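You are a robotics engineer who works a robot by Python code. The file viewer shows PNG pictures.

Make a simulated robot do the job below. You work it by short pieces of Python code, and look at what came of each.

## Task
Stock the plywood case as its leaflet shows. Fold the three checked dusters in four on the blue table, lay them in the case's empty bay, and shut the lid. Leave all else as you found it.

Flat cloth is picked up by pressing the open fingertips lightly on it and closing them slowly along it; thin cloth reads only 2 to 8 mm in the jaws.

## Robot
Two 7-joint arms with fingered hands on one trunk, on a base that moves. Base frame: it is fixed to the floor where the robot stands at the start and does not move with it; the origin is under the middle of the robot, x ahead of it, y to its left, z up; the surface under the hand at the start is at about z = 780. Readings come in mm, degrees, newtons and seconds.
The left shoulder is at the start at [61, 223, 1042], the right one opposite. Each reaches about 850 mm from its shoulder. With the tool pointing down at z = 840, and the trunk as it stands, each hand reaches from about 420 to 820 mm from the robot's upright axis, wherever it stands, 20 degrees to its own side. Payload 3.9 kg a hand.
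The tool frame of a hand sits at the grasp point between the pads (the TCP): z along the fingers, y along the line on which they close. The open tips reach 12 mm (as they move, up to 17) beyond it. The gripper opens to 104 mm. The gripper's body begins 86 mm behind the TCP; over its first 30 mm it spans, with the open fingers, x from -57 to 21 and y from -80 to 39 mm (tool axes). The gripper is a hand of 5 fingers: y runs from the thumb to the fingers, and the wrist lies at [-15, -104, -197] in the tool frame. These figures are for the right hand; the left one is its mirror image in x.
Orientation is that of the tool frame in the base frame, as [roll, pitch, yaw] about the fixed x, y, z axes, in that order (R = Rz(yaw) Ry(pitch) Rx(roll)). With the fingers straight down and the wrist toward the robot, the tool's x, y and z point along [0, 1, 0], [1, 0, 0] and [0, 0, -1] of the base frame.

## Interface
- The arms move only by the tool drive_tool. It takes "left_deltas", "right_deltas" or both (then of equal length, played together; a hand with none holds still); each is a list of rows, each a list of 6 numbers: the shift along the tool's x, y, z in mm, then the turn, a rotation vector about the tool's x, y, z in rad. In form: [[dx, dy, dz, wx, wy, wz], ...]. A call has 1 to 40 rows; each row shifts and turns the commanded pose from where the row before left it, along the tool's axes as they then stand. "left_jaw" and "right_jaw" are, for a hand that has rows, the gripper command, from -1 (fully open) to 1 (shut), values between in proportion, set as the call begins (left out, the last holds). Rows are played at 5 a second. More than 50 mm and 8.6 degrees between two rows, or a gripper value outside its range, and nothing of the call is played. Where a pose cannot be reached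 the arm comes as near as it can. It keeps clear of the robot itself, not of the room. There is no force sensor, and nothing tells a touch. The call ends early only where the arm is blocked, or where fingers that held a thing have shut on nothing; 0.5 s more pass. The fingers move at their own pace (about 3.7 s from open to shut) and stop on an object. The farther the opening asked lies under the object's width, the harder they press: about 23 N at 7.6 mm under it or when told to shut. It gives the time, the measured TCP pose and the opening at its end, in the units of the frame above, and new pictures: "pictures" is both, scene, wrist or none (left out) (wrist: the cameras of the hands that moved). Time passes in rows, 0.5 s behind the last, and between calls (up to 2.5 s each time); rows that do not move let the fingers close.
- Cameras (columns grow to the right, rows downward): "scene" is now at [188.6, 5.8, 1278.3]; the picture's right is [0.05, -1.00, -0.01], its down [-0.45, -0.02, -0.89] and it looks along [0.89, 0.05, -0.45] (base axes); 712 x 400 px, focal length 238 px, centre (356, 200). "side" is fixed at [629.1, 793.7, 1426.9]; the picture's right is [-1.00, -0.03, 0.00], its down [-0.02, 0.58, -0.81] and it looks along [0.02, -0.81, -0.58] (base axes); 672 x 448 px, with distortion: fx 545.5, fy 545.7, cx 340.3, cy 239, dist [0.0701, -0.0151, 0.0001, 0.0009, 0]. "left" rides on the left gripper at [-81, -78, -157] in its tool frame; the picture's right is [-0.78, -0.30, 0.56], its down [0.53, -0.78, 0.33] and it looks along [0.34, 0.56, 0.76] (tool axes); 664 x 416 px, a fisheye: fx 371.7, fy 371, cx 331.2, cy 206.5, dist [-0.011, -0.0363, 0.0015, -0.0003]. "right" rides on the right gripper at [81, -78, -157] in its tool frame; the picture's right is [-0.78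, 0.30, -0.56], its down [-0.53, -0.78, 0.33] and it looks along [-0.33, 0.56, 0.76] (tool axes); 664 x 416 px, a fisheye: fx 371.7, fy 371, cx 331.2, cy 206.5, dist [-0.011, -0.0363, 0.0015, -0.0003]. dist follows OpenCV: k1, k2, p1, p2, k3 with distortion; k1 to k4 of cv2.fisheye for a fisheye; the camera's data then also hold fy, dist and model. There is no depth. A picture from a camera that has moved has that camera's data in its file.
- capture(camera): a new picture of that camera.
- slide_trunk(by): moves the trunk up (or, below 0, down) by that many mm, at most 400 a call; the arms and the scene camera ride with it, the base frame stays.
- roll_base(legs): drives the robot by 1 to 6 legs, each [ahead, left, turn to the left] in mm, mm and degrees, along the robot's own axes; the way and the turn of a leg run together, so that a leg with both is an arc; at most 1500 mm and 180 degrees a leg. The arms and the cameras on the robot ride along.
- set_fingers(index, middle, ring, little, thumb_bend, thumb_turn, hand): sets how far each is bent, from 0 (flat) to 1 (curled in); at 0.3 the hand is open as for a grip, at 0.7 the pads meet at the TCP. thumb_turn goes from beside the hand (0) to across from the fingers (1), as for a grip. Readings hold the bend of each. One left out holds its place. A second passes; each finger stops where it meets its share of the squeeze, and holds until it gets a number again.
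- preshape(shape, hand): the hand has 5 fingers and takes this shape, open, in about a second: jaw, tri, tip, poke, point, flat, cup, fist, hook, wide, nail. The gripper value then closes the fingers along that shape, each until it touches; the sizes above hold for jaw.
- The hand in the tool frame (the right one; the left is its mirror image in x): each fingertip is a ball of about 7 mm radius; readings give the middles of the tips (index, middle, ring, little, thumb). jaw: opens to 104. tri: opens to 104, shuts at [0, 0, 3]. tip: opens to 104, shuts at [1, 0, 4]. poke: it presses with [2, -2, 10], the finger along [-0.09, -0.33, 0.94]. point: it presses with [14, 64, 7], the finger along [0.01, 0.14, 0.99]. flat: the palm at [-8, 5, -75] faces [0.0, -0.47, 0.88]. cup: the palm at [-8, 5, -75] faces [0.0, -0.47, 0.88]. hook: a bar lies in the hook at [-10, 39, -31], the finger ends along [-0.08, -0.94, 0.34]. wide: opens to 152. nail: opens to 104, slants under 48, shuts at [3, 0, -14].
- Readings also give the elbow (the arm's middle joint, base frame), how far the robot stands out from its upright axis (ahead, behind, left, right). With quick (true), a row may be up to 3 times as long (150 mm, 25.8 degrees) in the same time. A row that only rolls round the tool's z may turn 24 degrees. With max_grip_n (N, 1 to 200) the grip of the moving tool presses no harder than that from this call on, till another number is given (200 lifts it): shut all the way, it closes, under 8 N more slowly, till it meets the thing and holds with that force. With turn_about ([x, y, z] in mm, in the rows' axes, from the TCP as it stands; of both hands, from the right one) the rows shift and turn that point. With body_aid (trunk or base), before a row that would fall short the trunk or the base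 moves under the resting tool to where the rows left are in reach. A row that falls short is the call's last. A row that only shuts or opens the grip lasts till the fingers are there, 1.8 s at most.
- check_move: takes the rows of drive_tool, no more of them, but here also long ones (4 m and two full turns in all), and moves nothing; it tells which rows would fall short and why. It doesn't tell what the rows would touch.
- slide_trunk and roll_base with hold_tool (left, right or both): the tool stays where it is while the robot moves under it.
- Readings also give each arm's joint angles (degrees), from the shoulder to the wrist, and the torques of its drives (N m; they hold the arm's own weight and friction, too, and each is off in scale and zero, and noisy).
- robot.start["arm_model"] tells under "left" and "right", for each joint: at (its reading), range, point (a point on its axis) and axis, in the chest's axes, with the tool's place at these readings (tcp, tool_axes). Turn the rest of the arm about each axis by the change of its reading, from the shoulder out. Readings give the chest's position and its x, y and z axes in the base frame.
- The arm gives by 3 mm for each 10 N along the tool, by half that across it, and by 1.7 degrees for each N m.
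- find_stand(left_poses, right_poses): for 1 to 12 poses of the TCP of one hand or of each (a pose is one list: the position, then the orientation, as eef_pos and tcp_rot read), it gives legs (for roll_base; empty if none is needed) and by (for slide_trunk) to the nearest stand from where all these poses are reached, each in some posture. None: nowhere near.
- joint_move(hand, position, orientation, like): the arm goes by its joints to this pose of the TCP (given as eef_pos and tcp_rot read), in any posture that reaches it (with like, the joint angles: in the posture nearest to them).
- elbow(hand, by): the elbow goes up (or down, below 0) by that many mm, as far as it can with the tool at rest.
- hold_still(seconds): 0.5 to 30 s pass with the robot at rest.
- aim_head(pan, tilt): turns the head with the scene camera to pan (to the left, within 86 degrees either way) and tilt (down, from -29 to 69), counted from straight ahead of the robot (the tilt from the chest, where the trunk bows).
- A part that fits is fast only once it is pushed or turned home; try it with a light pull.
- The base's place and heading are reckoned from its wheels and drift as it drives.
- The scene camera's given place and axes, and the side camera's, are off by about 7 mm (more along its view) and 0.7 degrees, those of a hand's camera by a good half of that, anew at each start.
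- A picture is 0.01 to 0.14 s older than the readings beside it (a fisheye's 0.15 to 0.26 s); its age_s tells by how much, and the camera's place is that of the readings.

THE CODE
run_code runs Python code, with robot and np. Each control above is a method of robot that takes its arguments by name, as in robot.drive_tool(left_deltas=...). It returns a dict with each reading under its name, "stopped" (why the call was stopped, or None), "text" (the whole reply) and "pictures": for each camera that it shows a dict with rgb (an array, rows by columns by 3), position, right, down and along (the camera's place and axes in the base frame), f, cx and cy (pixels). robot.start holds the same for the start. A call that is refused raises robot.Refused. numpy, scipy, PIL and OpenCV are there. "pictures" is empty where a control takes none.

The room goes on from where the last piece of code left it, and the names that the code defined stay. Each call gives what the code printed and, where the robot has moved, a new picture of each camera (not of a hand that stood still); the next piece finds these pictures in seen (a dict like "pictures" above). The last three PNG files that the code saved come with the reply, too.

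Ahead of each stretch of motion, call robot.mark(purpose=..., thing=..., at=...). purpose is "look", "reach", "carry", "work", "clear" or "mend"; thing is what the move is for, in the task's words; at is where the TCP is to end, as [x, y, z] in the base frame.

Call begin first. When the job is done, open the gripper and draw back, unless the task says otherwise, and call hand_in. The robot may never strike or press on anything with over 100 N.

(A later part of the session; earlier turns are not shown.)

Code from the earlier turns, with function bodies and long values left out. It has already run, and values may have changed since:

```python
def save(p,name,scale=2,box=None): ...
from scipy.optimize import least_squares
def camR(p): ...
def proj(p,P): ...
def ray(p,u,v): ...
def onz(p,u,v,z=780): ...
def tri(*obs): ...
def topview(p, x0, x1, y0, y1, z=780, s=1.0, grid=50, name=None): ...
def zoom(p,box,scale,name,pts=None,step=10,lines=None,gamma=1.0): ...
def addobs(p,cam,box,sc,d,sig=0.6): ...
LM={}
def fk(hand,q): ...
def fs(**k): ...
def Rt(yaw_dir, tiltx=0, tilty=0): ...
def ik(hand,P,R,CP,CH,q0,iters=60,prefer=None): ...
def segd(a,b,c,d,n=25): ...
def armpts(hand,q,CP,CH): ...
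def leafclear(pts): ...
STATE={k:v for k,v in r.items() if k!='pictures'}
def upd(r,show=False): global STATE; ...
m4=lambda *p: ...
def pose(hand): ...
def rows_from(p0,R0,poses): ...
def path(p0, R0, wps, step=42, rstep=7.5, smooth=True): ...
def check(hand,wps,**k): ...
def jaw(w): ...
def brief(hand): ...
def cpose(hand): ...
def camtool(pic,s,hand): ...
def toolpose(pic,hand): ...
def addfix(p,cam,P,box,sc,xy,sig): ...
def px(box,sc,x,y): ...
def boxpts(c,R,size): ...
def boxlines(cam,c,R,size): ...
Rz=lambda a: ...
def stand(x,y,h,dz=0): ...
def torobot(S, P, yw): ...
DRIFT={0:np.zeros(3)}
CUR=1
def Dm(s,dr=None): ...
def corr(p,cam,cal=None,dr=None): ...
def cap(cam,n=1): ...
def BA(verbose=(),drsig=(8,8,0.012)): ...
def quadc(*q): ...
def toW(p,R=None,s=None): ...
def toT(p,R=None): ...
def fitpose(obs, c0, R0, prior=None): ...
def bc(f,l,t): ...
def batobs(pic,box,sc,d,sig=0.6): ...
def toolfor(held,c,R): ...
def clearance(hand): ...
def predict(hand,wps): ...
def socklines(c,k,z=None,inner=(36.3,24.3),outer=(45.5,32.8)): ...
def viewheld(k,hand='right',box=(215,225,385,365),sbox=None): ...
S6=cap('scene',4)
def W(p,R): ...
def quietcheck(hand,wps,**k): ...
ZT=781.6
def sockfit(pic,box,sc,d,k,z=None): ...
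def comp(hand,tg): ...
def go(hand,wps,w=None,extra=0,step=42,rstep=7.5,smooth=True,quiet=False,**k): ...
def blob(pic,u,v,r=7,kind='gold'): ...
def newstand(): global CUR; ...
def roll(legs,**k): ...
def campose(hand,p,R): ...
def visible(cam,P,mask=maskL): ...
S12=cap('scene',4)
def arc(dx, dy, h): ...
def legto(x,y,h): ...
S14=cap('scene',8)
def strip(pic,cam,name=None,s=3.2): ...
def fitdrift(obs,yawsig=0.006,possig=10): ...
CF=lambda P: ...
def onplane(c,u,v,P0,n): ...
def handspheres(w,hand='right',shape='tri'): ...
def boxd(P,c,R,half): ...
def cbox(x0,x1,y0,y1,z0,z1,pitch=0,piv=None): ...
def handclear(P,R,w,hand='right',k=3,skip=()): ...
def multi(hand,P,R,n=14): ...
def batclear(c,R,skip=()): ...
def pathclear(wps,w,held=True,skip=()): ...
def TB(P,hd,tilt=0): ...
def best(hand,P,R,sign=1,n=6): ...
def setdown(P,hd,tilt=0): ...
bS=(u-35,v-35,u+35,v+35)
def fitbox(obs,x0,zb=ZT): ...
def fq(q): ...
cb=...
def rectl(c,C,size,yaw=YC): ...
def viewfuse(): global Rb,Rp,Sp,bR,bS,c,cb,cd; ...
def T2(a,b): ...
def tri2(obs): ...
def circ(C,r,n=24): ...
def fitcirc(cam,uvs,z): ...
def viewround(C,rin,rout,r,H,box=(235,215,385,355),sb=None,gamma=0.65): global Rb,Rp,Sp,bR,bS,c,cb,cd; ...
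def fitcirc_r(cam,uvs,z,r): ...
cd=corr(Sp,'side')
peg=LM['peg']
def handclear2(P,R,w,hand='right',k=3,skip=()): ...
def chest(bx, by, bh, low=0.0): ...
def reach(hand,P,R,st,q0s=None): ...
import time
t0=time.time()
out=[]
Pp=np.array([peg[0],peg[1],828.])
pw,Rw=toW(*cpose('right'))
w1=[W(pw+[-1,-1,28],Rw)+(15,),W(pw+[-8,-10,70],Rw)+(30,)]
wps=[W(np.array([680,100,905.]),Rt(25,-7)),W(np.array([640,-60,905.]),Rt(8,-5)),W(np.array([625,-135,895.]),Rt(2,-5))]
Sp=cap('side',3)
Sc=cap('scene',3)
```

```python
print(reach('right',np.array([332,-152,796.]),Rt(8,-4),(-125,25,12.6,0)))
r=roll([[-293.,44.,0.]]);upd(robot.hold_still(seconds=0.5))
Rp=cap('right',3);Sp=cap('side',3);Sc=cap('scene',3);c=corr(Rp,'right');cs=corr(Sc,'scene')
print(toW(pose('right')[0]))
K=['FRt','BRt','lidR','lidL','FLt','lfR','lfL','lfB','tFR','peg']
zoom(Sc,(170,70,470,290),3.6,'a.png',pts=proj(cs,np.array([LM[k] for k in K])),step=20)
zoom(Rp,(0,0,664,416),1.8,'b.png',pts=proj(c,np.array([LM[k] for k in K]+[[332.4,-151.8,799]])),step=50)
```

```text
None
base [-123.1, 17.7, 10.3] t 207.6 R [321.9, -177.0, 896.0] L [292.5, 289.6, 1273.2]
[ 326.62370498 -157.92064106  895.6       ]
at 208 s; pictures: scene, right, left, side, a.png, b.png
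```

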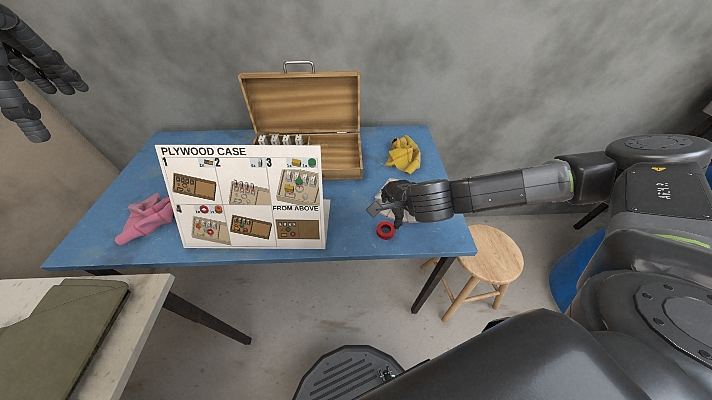

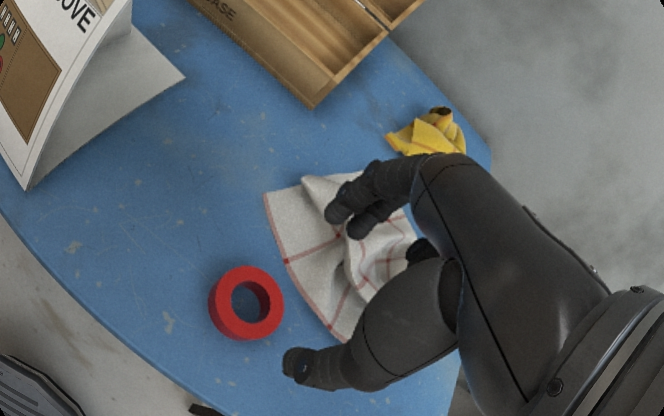

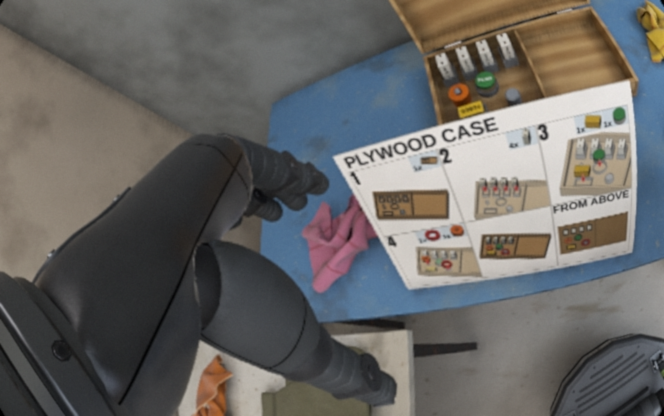

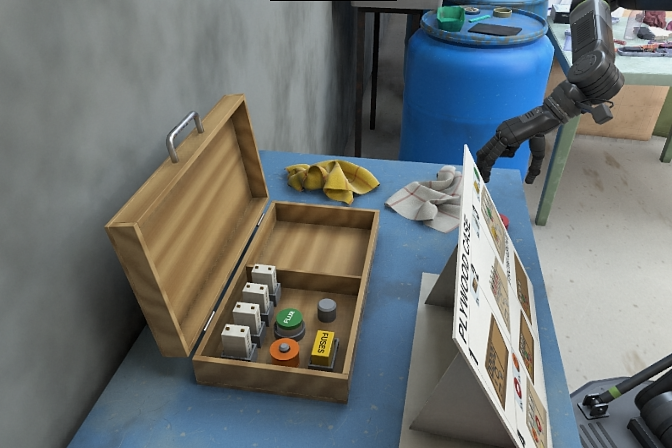

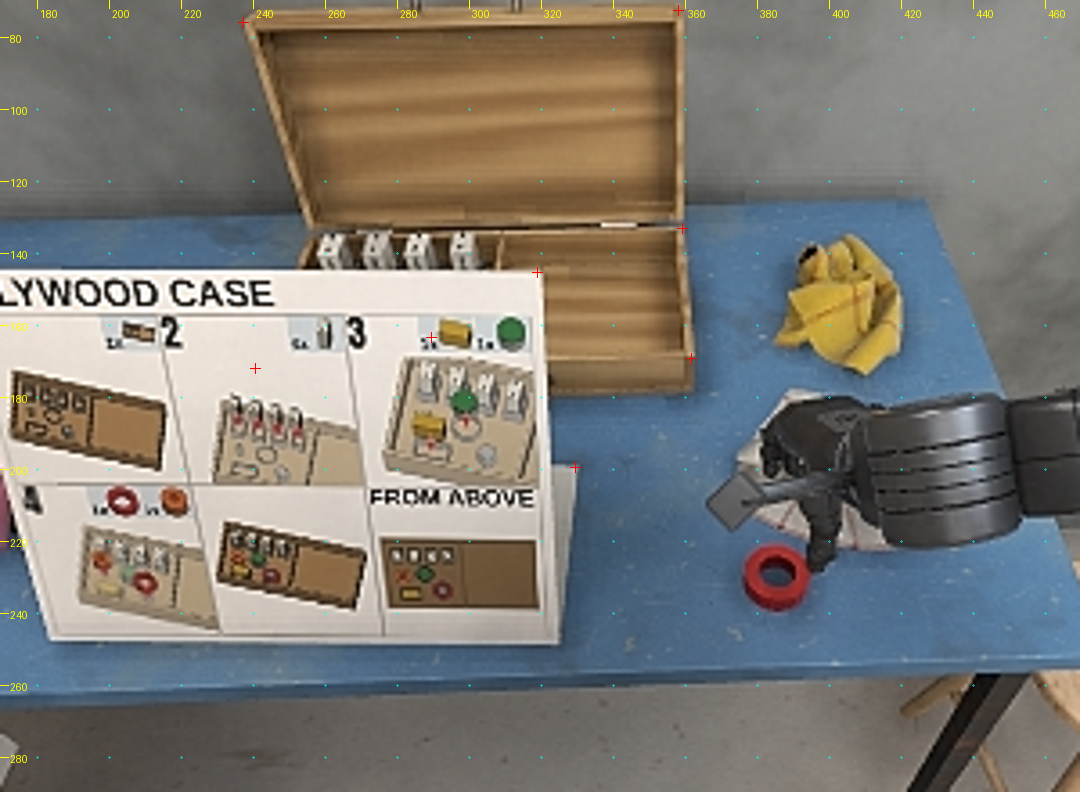

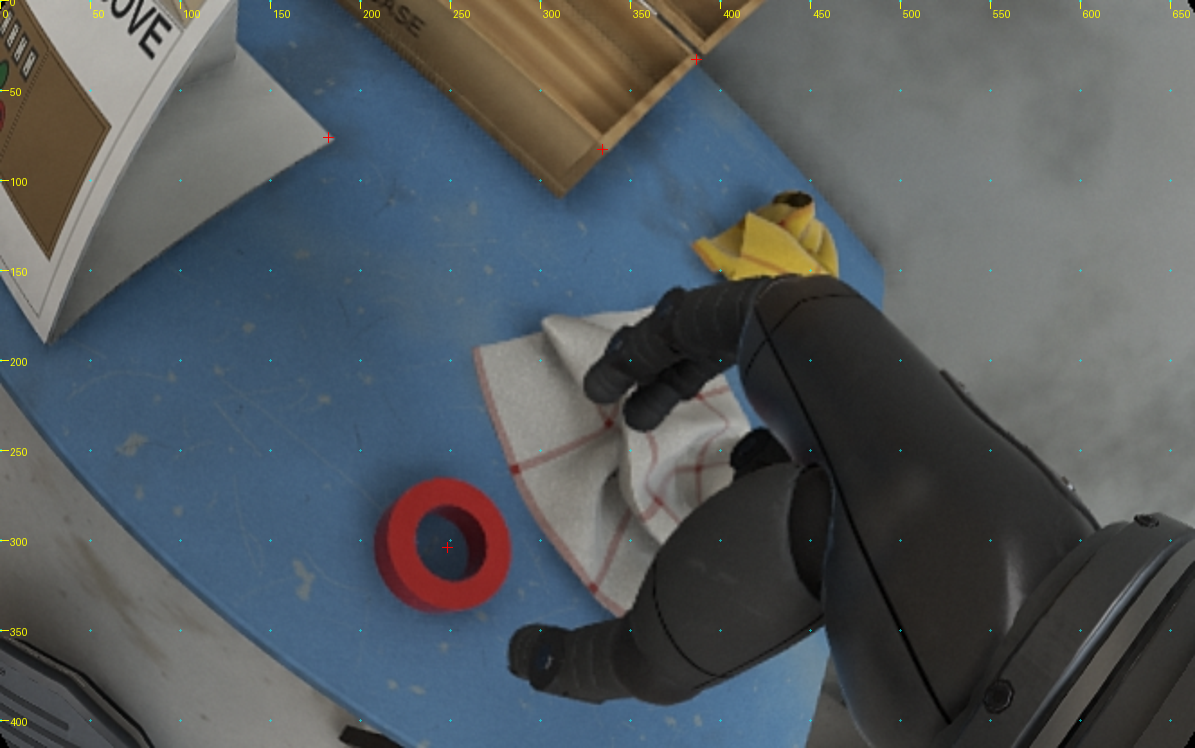

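```python
bR=(195,252,300,352);zoom(Rp,bR,9,'a.png',gamma=0.8)
for yaw in(10,20,30):
  for tx in(0,-4):
    Rg=Rt(yaw,tx);Pg=np.array([333,-152,ZT+11])-Rg@[0,0,3.5]
    print(yaw,tx,quietcheck('right',[W(Pg+[0,0,40],Rg),W(Pg,Rg)]),multi('right',Pg,Rg,5)[:2])
bL=(0,150,260,350)
Lp=cap('left',3);zoom(Lp,(280,170,400,310),7,'b.png')
```

```text
10 0 every row is in reach [(29, [44, 62, -79, 115, 19, -57, 76]), (29, [22, 56, -51, 115, 19, -61, 61])]
10 -4 right hand would fall short: row 3 (row 3: joint 5 at its end (1 is at the shoulder); short by 31.0 mm and 0.0 degrees; another posture of the arm reaches the last pose;  [(28, [40, 62, -77, 116, 11, -56, 79]), (28, [21, 58, -54, 116, 12, -58, 67])]
20 0 every row is in reach [(31, [48, 64, -83, 113, 22, -48, 67]), (31, [22, 59, -51, 113, 25, -53, 50])]
20 -4 every row is in reach [(29, [43, 65, -81, 115, 14, -46, 71]), (29, [20, 60, -51, 115, 18, -50, 55])]
30 0 every row is in reach [(33, [52, 66, -89, 111, 28, -38, 56]), (33, [27, 62, -57, 111, 33, -45, 40])]
30 -4 every row is in reach [(32, [48, 67, -86, 112, 20, -36, 61]), (32, [25, 64, -57, 112, 26, -40, 44])]
at 208 s; pictures: scene, side, a.png, b.png
```

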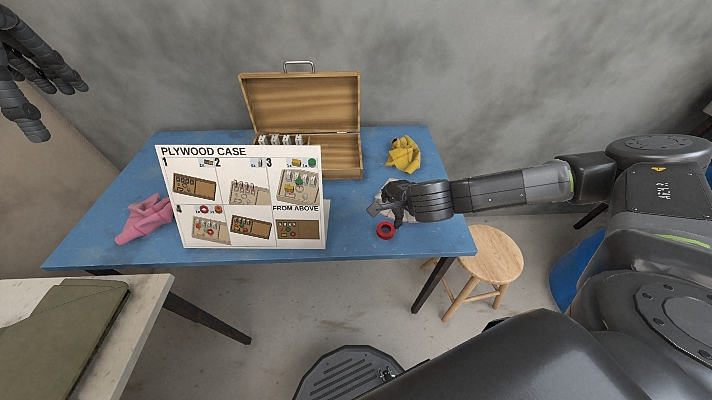

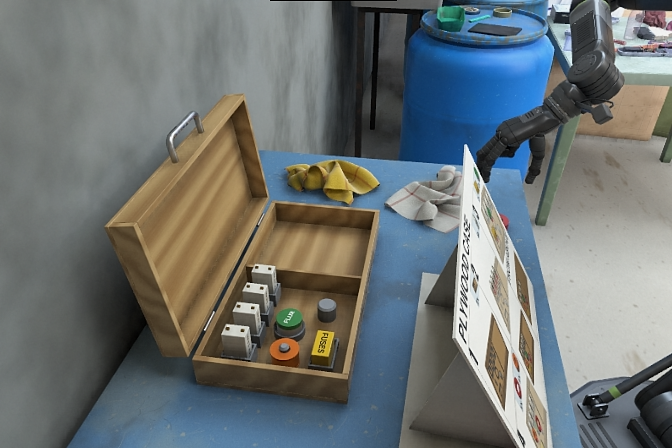

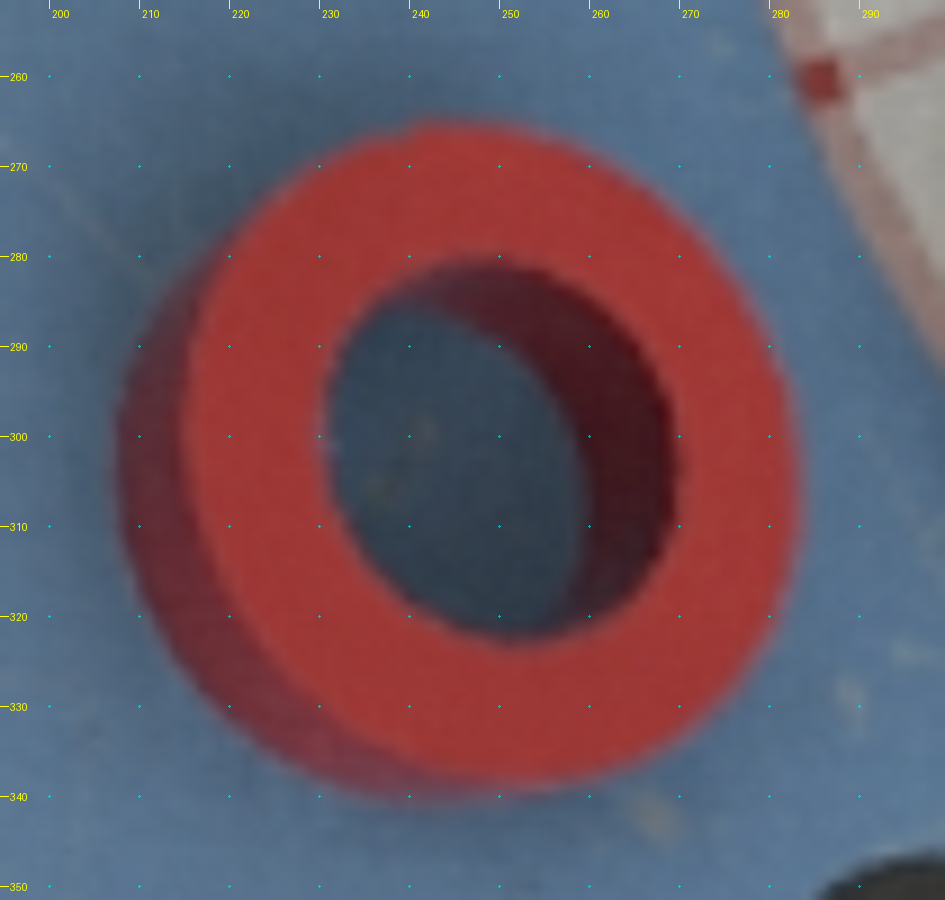

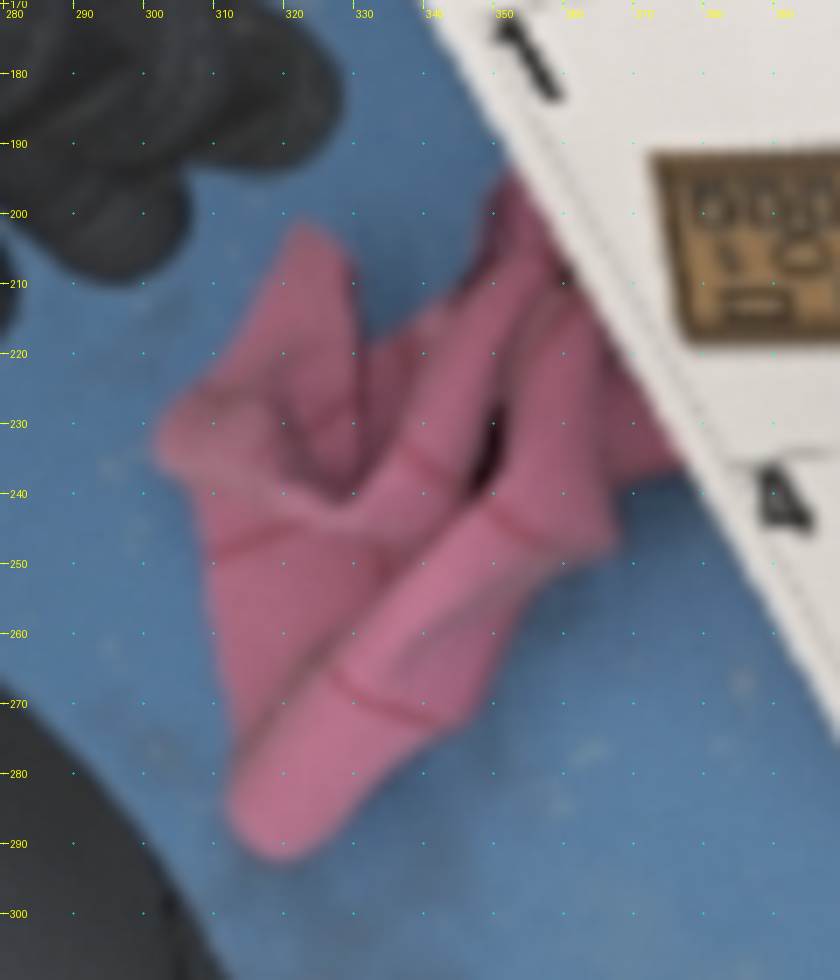

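```python
to=[px(bR,9,*a) for a in[(450,120),(640,170),(760,310),(805,490),(750,675),(550,793),(350,735),(230,590),(182,430),(240,235)]]
ti=[px(bR,9,*a) for a in[(480,257),(620,310),(683,460),(640,590),(520,648),(390,580),(323,430),(370,300)]]
tb=[px(bR,9,*a) for a in[(190,285),(135,365),(113,470),(140,600),(220,715),(330,785),(430,805)]]
for z in(798,800,802): print(z,fitcirc(c,to,z),fitcirc(c,ti,z))
print(fitcirc(c,tb,ZT),fitcirc(c,[px(bR,9,*a) for a in[(410,300),(490,335),(560,410),(588,500),(570,590)]],ZT))
```

```text
798 (array([ 335.64, -153.28,   28.66]), np.float64(0.51)) (array([ 335.85, -153.26,   16.6 ]), np.float64(0.46))
800 (array([ 334.83, -152.66,   28.43]), np.float64(0.5)) (array([ 335.04, -152.64,   16.47]), np.float64(0.46))
802 (array([ 334.02, -152.05,   28.21]), np.float64(0.5)) (array([ 334.23, -152.03,   16.33]), np.float64(0.46))
(array([ 332.85, -151.8 ,   26.6 ]), np.float64(0.19)) (array([ 333.78, -151.64,   17.34]), np.float64(0.19))
at 208 s; pictures: none, as the robot has not moved
```

```python
RH=19.;r0=np.array([334.7,-152.5,ZT])
Rg=Rt(27,-3.5);Pg=r0+[0,0,RH-7.5]-Rg@[0,0,3.5]
ta=comp('right',W(Pg+[0,0,35],Rg));tg=comp('right',W(Pg,Rg))
go('right',[ta,tg+(14,)])
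tg=comp('right',W(Pg,Rg))
go('right',[tg],w=0,extra=3,max_grip_n=12)
Rp=cap('right',3);c=corr(Rp,'right')
u,v=proj(c,r0+[0,0,15])[0].astype(int);bR=(u-70,v-65,u+70,v+65);print(bR)
zoom(Rp,bR,7.5,'a.png',gamma=0.7,lines=[proj(c,circ(r0+[0,0,RH],28.4)),proj(c,circ(r0+[0,0,RH],16.5)),proj(c,circ(r0,28.4))])
```

```text
right t 209.8 W [ 334.2 -152.3  796.5] [176.7, 0.1, 114.6] w 71.0 rows 6 err [-0.5 -0.1  0.5] [ 0.1 -0.1 -0.2] q [  59   66  -98  113 -164   38 -109]
right t 211.1 W [ 334.9 -152.7  796.6] [176.4, -0.3, 114.6] w 49.2 rows 4 err [-0.1 -0.2  0.5] [ 0.   0.2 -0.1] q [  59   66  -98  113 -164   37 -109]
(np.int64(257), np.int64(219), np.int64(397), np.int64(349))
at 211 s; pictures: scene, right, side, a.png
```

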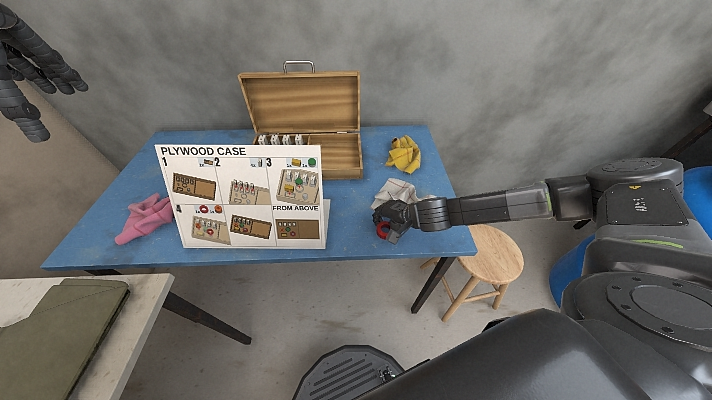

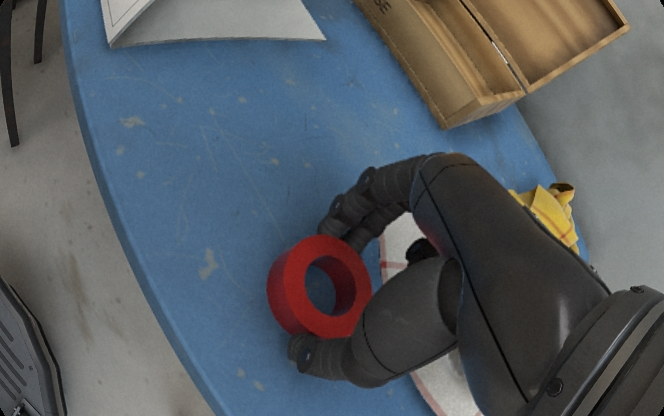

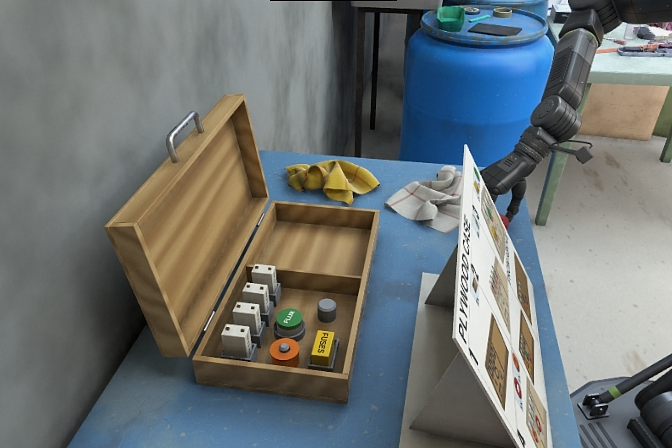

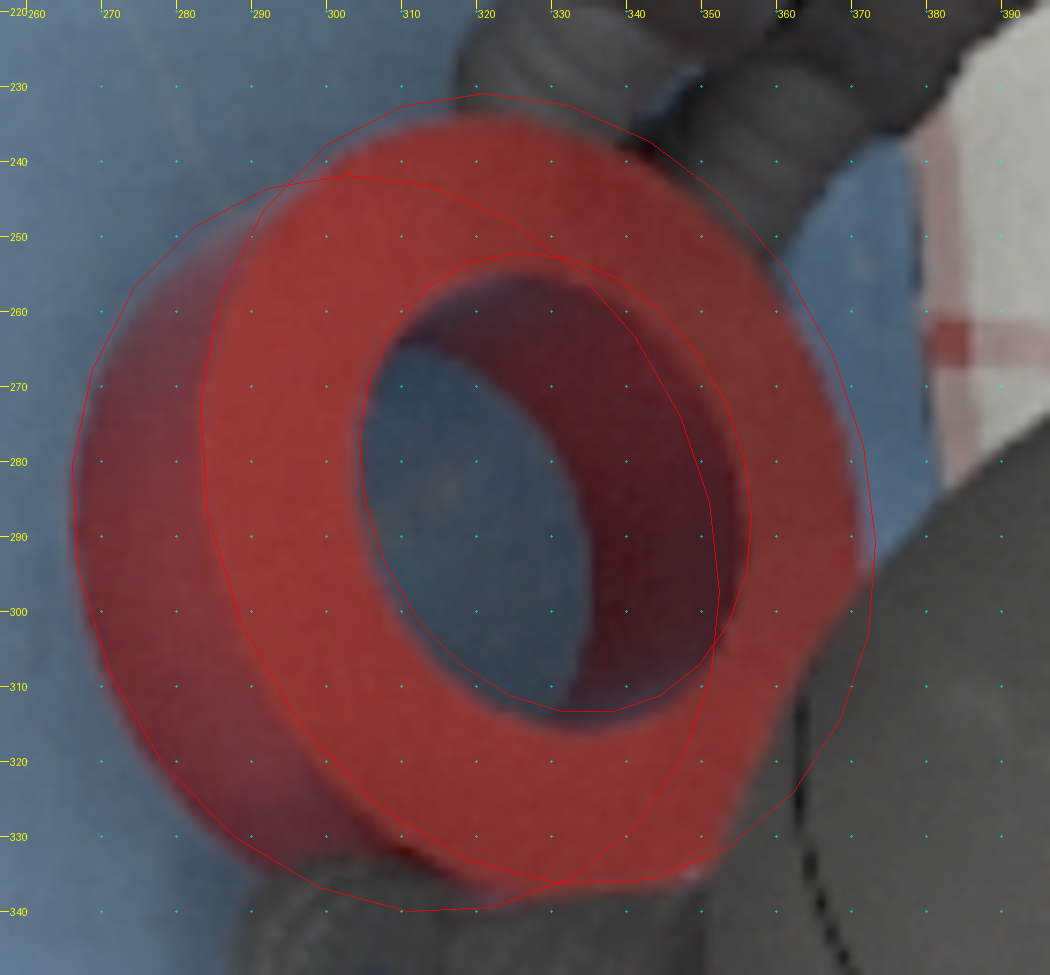

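```python
ti=[px(bR,7.5,*a) for a in[(525,272),(650,325),(720,420),(741,540),(700,675),(585,733),(450,670),(375,550),(360,440),(410,320)]]
f=fitcirc(c,ti,ZT+RH);print(f)
pw,Rw=toW(*toolpose(Rp,'right'));cr=np.array([f[0][0],f[0][1],ZT]);HELD=(Rw.T@(cr-pw),Rw.T@Rz(27))
for st in[(125,50,12.7,0),(100,40,12.7,0),(150,50,12.7,0)]: print(reach('right',Pp,Rt(37,-3.5),st,[[76,9,-101,74,-146,47,-113]]))
robot.mark(purpose='carry',thing='red tape ring',at=[663,137,825])
t1=toolfor(HELD,cr+[0,0,30],Rz(27));t2=toolfor(HELD,cr+[25,20,95],Rz(29))
print(quietcheck('right',[t1,t2]))
go('right',[t1+(20,),t2])
r=roll([[255.,-30.,0.]])
Rp=cap('right',3);c=corr(Rp,'right');print(toW(pose('right')[0]))
```

```text
(array([ 333.54, -153.23,   16.2 ]), np.float64(0.39))
(22, 110, [75, 25, -104, 85, -142, 42, -117])
(27, 103, [75, 22, -104, 78, -137, 39, -121])
(18, 115, [74, 26, -104, 91, -146, 46, -112])
every row is in reach
right t 212.4 W [ 359.4 -132.5  892.5] [176.4, -0.4, 116.9] w 47.2 rows 4 err [-0.5  0.1  0.9] [-0.1  0.1 -0.3] q [  73   69  -96  119 -141   44 -125]
base [140.0, 33.1, 9.8] t 214.9 R [614.6, -140.0, 891.6] L [553.8, 303.1, 1272.1]
[ 616.82563181 -108.69410689  891.6       ]
at 215 s; pictures: scene, right, left, side
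```

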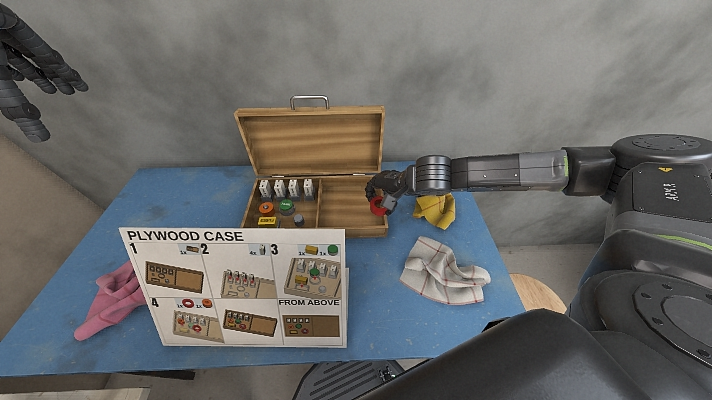

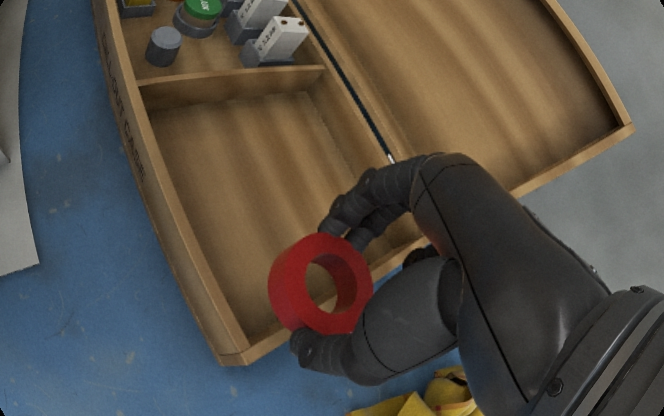

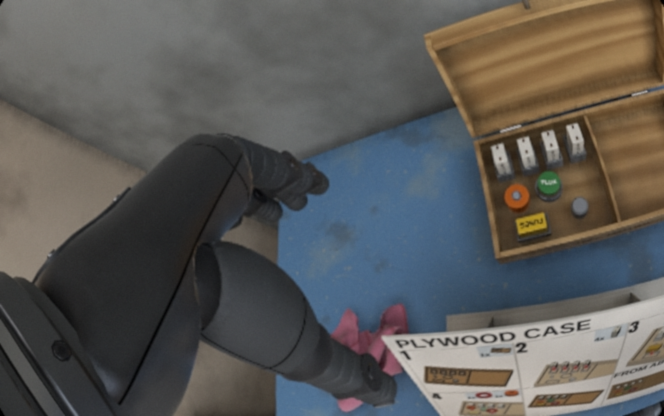

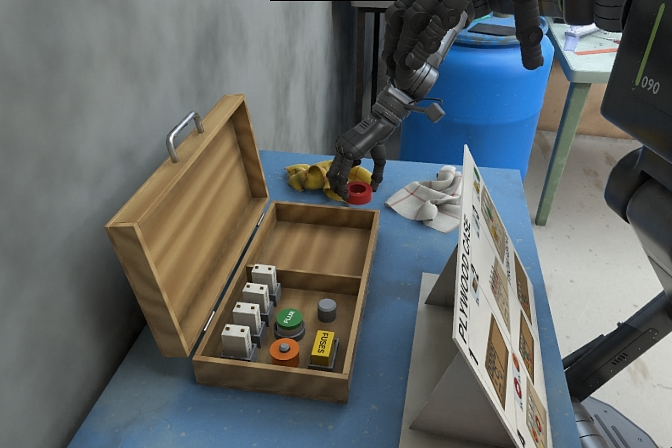

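```python
SCQ2=cap('scene',3)
pg0=np.array([663.4,136.8,820.4])
t3=toolfor(HELD,[650,40,878],Rz(34));t4=toolfor(HELD,[pg0[0]-2,pg0[1]-12,868],Rz(37));t5=toolfor(HELD,[pg0[0],pg0[1],845],Rz(37))
wps=[t3,t4,t5+(16,)]
print(pathclear(wps,48,held=False),quietcheck('right',wps));predict('right',wps)
go('right',wps,extra=4)
viewround(pg0*[1,1,0]+[0,0,793],14.6,14.6,28.4,RH,box=(225,215,385,355),sb=(290,260,365,335))
```

```text
((24.4, 'front'), None) every row is in reach
[(True, 177), (True, 155), (True, 137), (True, 126), (True, 123), (True, 121), (True, 118), (True, 114)] [  72.   25.  -95.   88. -141.   49. -122.] [ 502. -228. 1124.]
right t 218.0 W [661.4 137.9 861.6] [176.4, -0.2, 125.0] w 47.2 rows 12 err [-3.2  0.4  1.6] [-0.1 -0.1 -0.4] q [  73   26  -95   90 -141   50 -122]
bottom at [660.  136.9 846.5] [-0.1 -0.  37.4]
(290, 260, 365, 335)
at 218 s; pictures: scene, right, side, a.png, b.png
```

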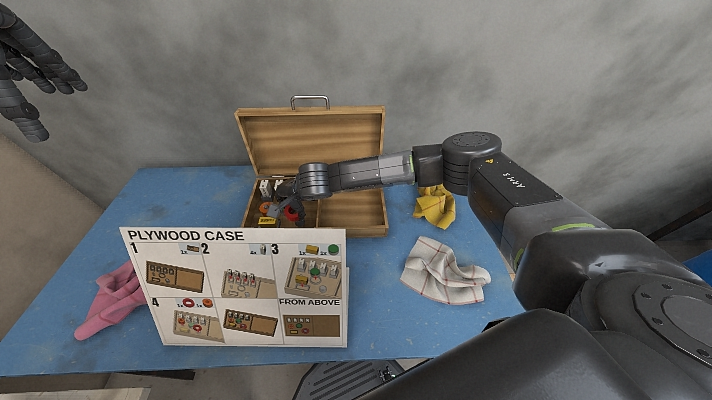

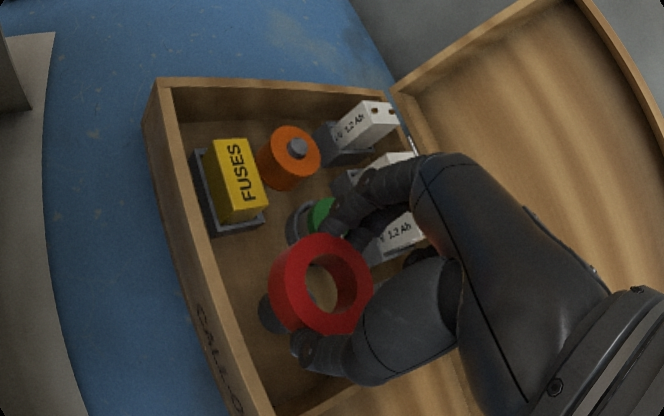

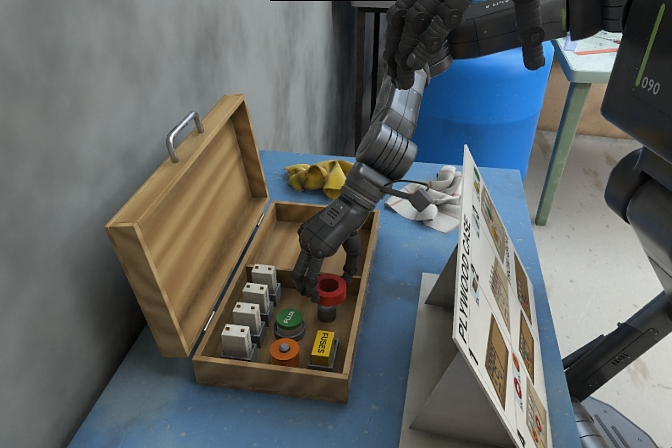

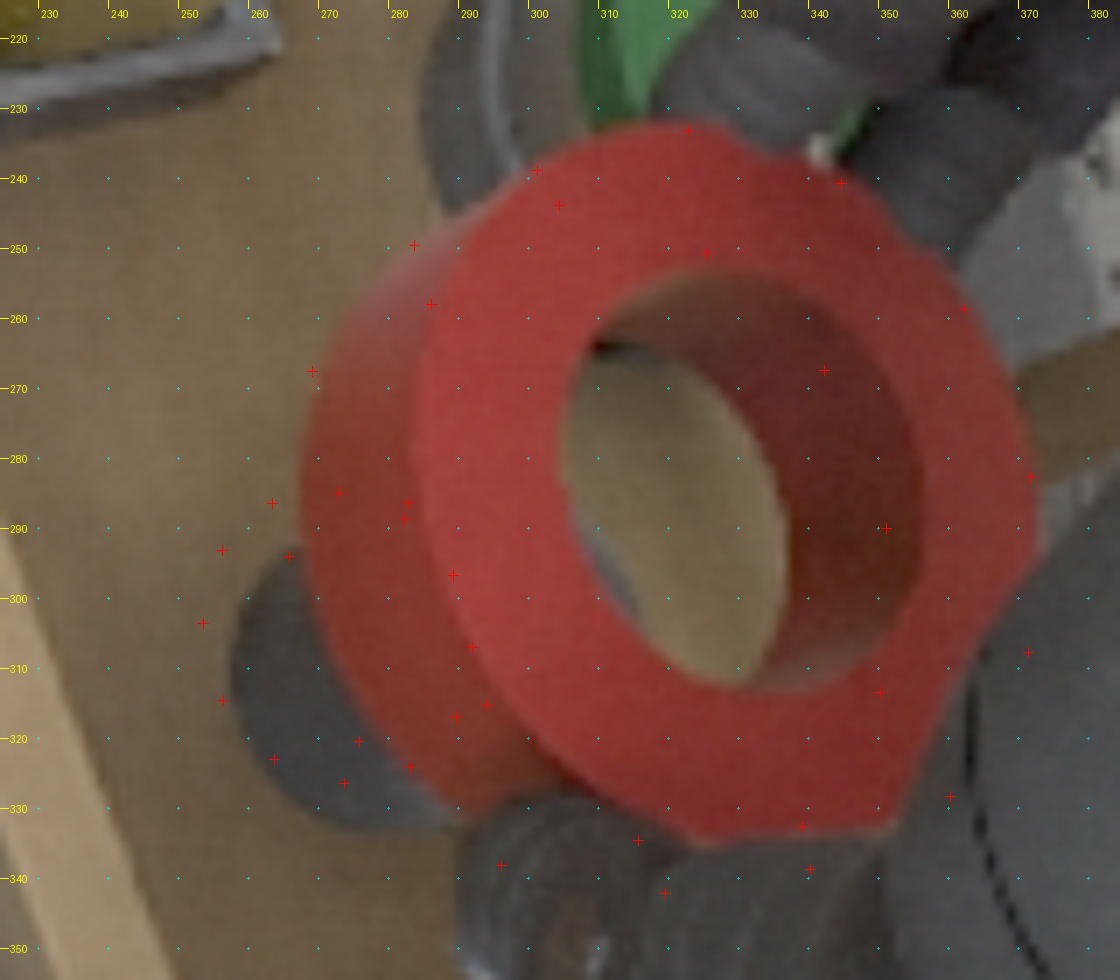

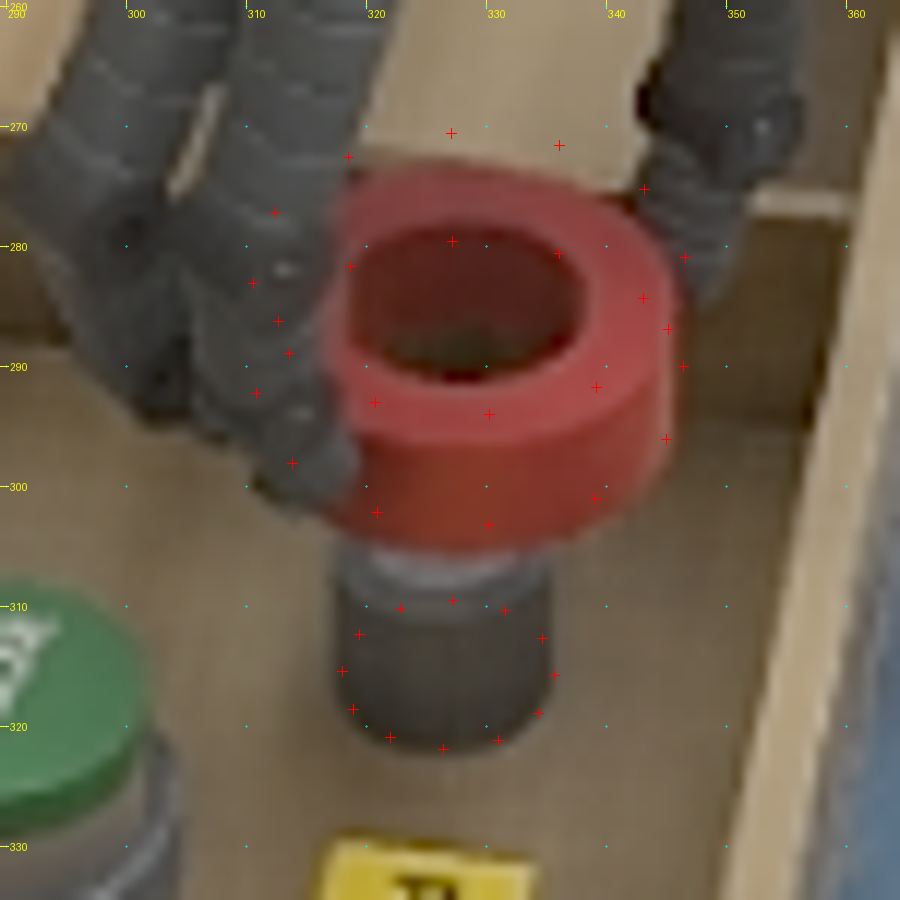

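```python
pb=[px(bR,7,*a) for a in[(290,548),(250,590),(231,660),(248,740),(300,800),(380,831)]]
def fitcr(cam,uvs,z,r,x0):
    P=np.array([onz(cam,u,v,z) for u,v in uvs])[:,:2]
    s=least_squares(lambda x:np.linalg.norm(P-x,axis=1)-r,x0[:2]);return s.x.round(2),np.abs(s.fun).max().round(2)
print('peg',fitcirc(c,pb,793),fitcr(c,pb,793,14.6,pg0))
ti=[px(bR,7,*a) for a in[(735,268),(850,320),(910,410),(926,520),(885,650),(780,695),(660,650),(585,550),(558,430),(600,312)]]
tb=[px(bR,7,*a) for a in[(610,340),(700,375),(765,450),(790,550),(765,655)]]
ob_=[px(bR,7,*a) for a in[(375,290),(320,380),(299,500),(320,630),(380,750),(450,820)]]
print('top',fitcirc(c,ti,cb[2]+RH),'bot in',fitcr(c,tb,cb[2],16.4,pg0),'bot out',fitcr(c,ob_,cb[2],28.3,pg0))
print('side top',fitcirc(cd,[px(bS,12,*a) for a in[(465,220),(555,245),(587,300),(550,360),(460,384),(375,355),(348,300),(380,243)]],cb[2]+RH))
print('side peg',fitcr(cd,[px(bS,12,*a) for a in[(336,690),(365,735),(445,756),(520,735),(553,685)]],793,14.6,pg0))
zoom(Rp,(180,110,340,250),7,'a.png',gamma=0.7,pts=proj(c,np.array([LM['pin']])))
```

```text
peg (array([664.37, 131.75,  15.13]), np.float64(0.17)) (array([663.71, 131.9 ]), np.float64(0.44))
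top (array([661.18, 137.76,  16.67]), np.float64(0.47)) bot in (array([661.7 , 137.11]), np.float64(0.28)) bot out (array([660.94, 136.64]), np.float64(0.09))
side top (array([660.1 , 142.87,  16.01]), np.float64(0.54))
side peg (array([663.93, 138.37]), np.float64(0.35))
at 218 s; pictures: a.png
```

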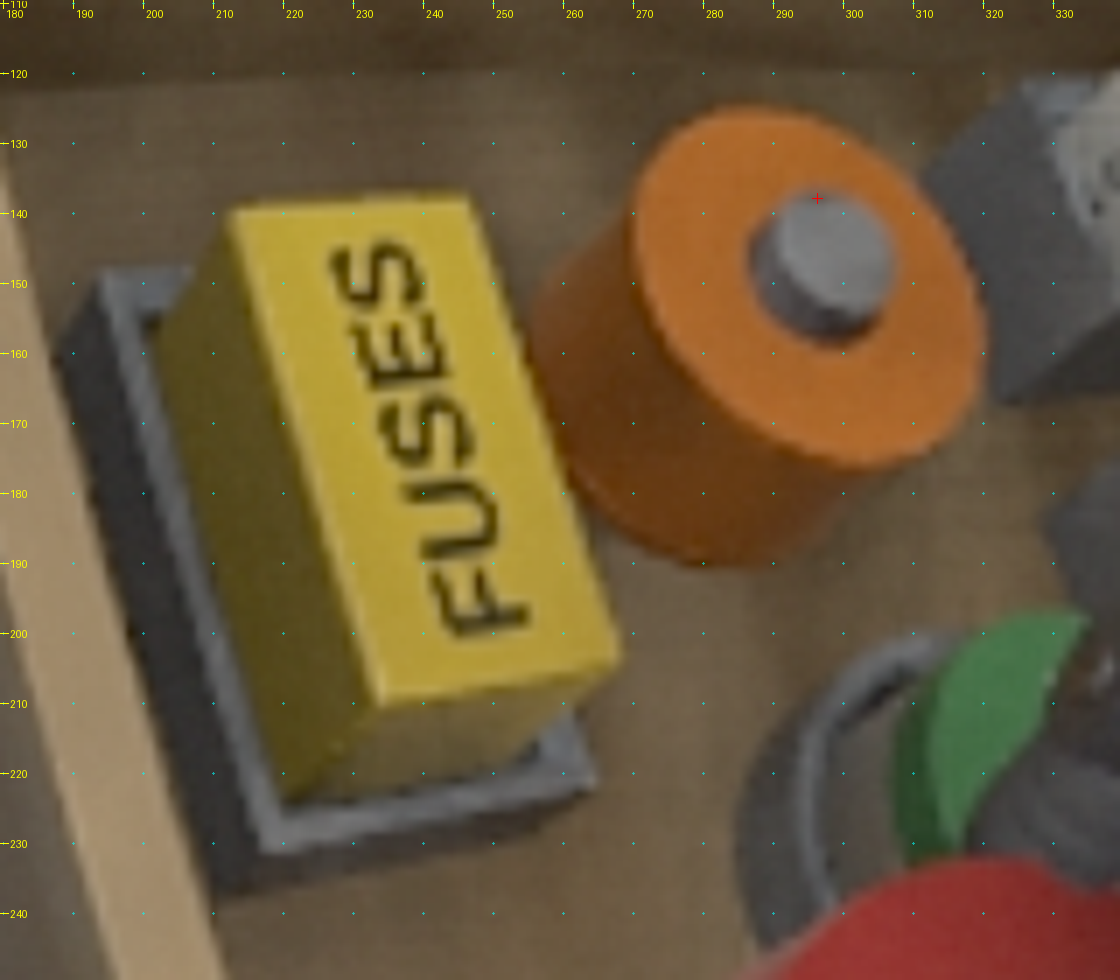

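```python
pc,Rc=cpose('right')
d=Rz(-np.degrees(DRIFT[CUR][2]))@np.array([3.0,-5.0,0])
DRIFT[CUR][1]+=5.2
go('right',[(pc+d+[0,0,-12],Rc,13),(pc+d+[0,0,-32],Rc,5.5)],extra=3,smooth=False)
viewround(pg0*[1,1,0]+[0,0,793],14.6,14.6,28.4,RH,box=(225,215,385,355),sb=(290,260,365,335))
```

```text
right t 219.6 W [664.4 137.7 830. ] [176.4, -0.2, 125.0] w 47.2 rows 8 err [-3.2  0.   2. ] [-0.1 -0.1 -0.4] q [  70   25  -96   86 -144   46 -122]
bottom at [663.1 136.7 814.9] [-0.1 -0.  37.4]
(290, 260, 365, 335)
at 220 s; pictures: scene, right, side, a.png, b.png
```

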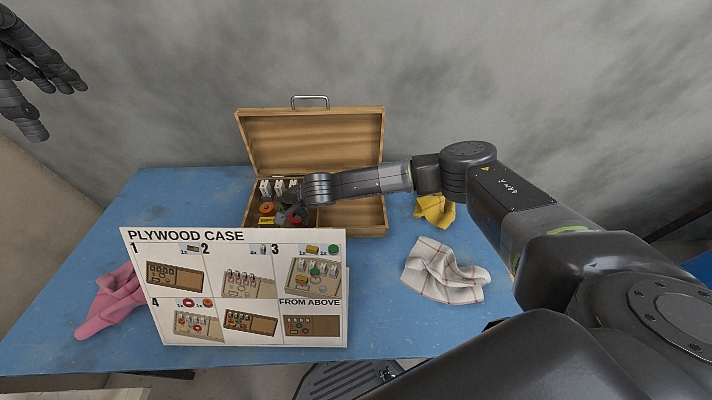

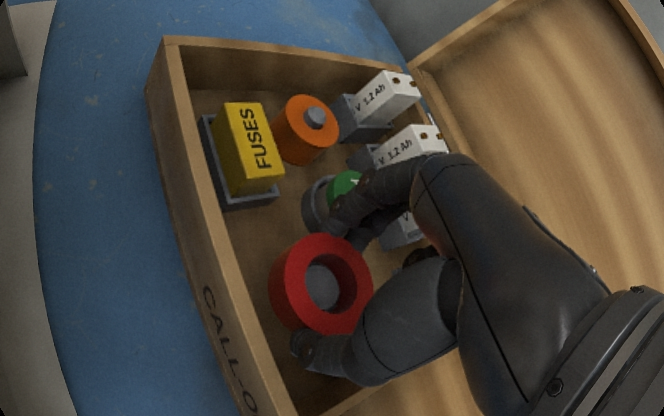

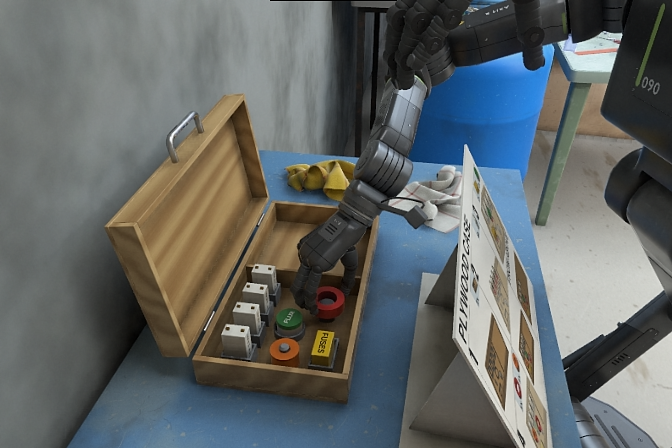

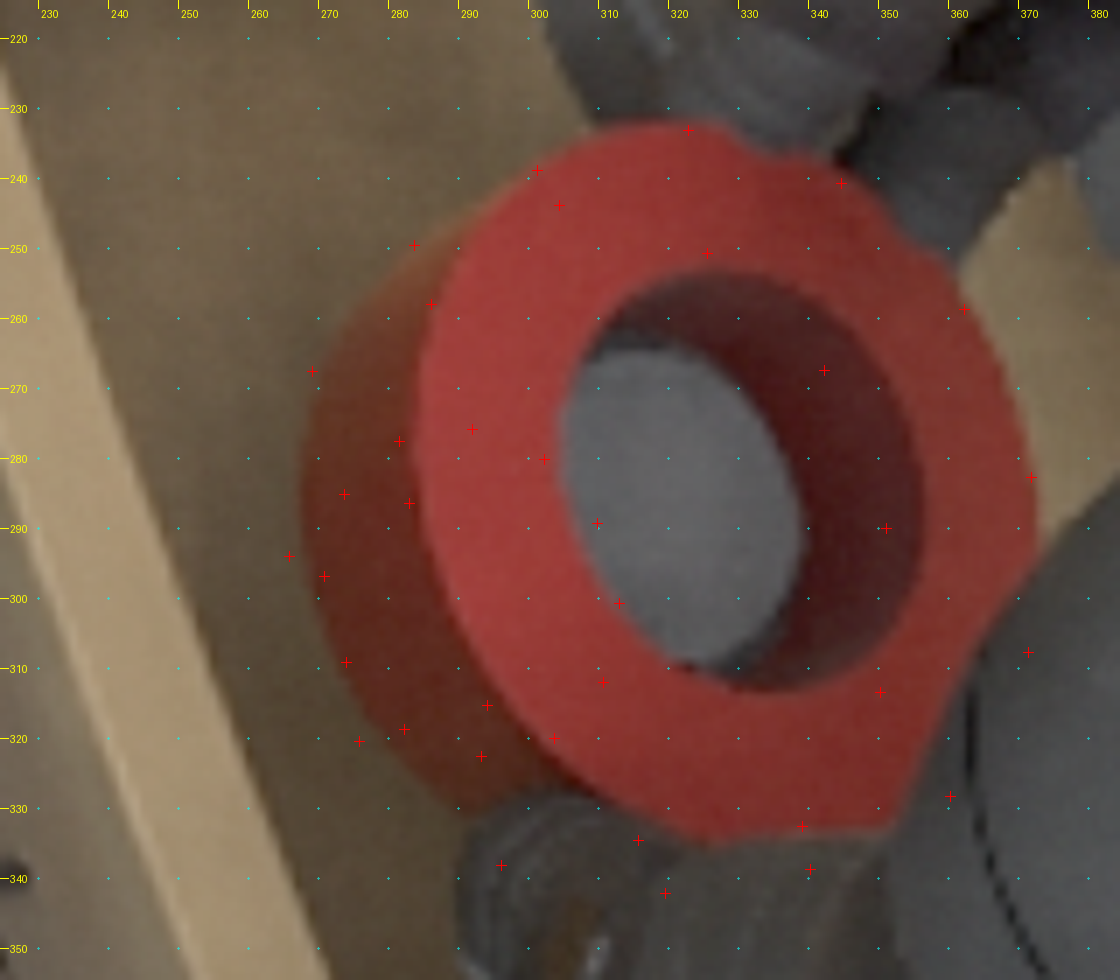

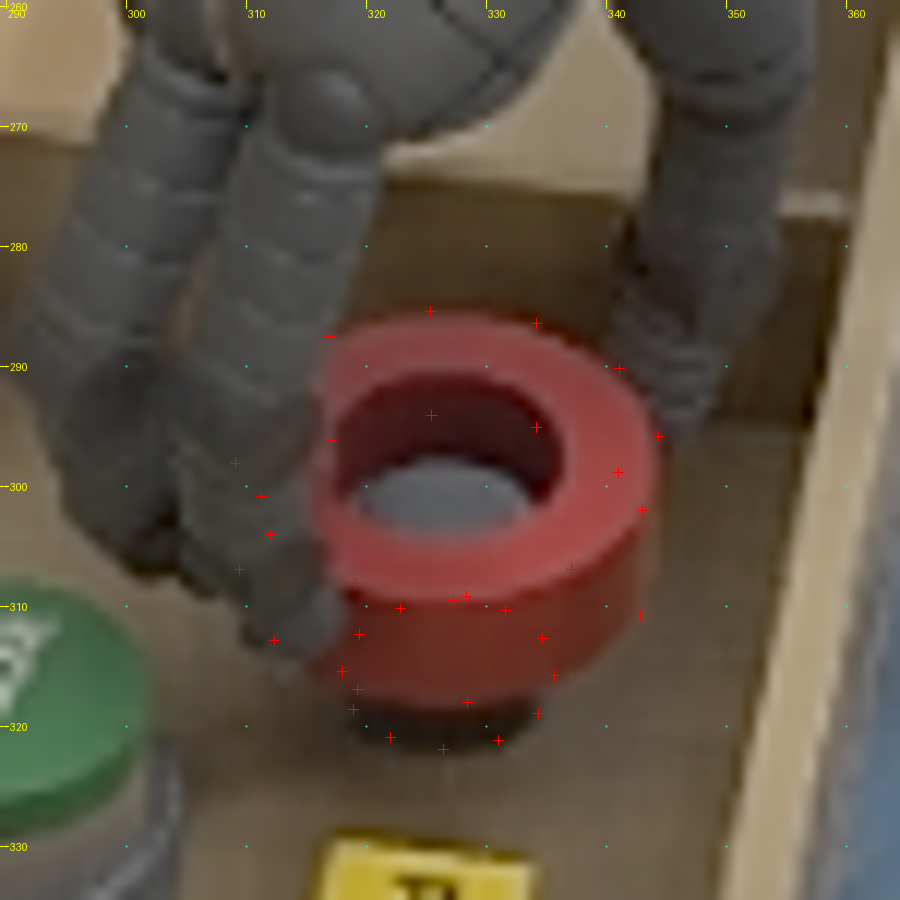

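```python
pm,Rm=toW(*pose('right'))
for dz in(8,11,14,18): print(dz,handclear2(pm-[0,0,dz],Rm,47.2,skip=('peg','floor')),handclear2(pm-[0,0,dz],Rm,57,skip=('peg','floor')))
pc,Rc=cpose('right')
go('right',[(pc+[0,0,-11],Rc,6)])
robot.mark(purpose='clear',thing='red tape ring',at=(pm+[0,-10,60]).tolist())
go('right',[cpose('right')],w=58,extra=2)
Rp=cap('right',3);zoom(Rp,(200,160,440,380),4.5,'a.png',gamma=0.7)
```

```text
8 [('tin', 3.0), ('front', 10.9), ('div', 14.8)] [('tin', -0.5), ('front', 7.5), ('div', 11.4)]
11 [('tin', 1.3), ('front', 10.6), ('div', 14.1)] [('tin', -2.4), ('front', 7.1), ('div', 10.7)]
14 [('tin', -0.8), ('front', 10.1), ('div', 13.9)] [('tin', -4.1), ('front', 6.8), ('div', 10.4)]
18 [('tin', -2.3), ('front', 9.3), ('div', 13.0)] [('tin', -6.9), ('front', 5.8), ('div', 9.5)]
right t 220.5 W [664.8 138.3 819.4] [176.4, -0.2, 125.0] w 47.2 rows 2 err [-2.8  0.6  2.4] [-0.1 -0.1 -0.4] q [  68   25  -96   85 -145   45 -122]
right t 221.9 W [664.5 137.9 820. ] [176.2, -0.2, 124.9] w 59.2 rows 3 err [-3.1  0.2  3. ] [-0.3 -0.1 -0.3] q [  68   25  -96   85 -145   45 -122]
at 222 s; pictures: scene, right, side, a.png
```

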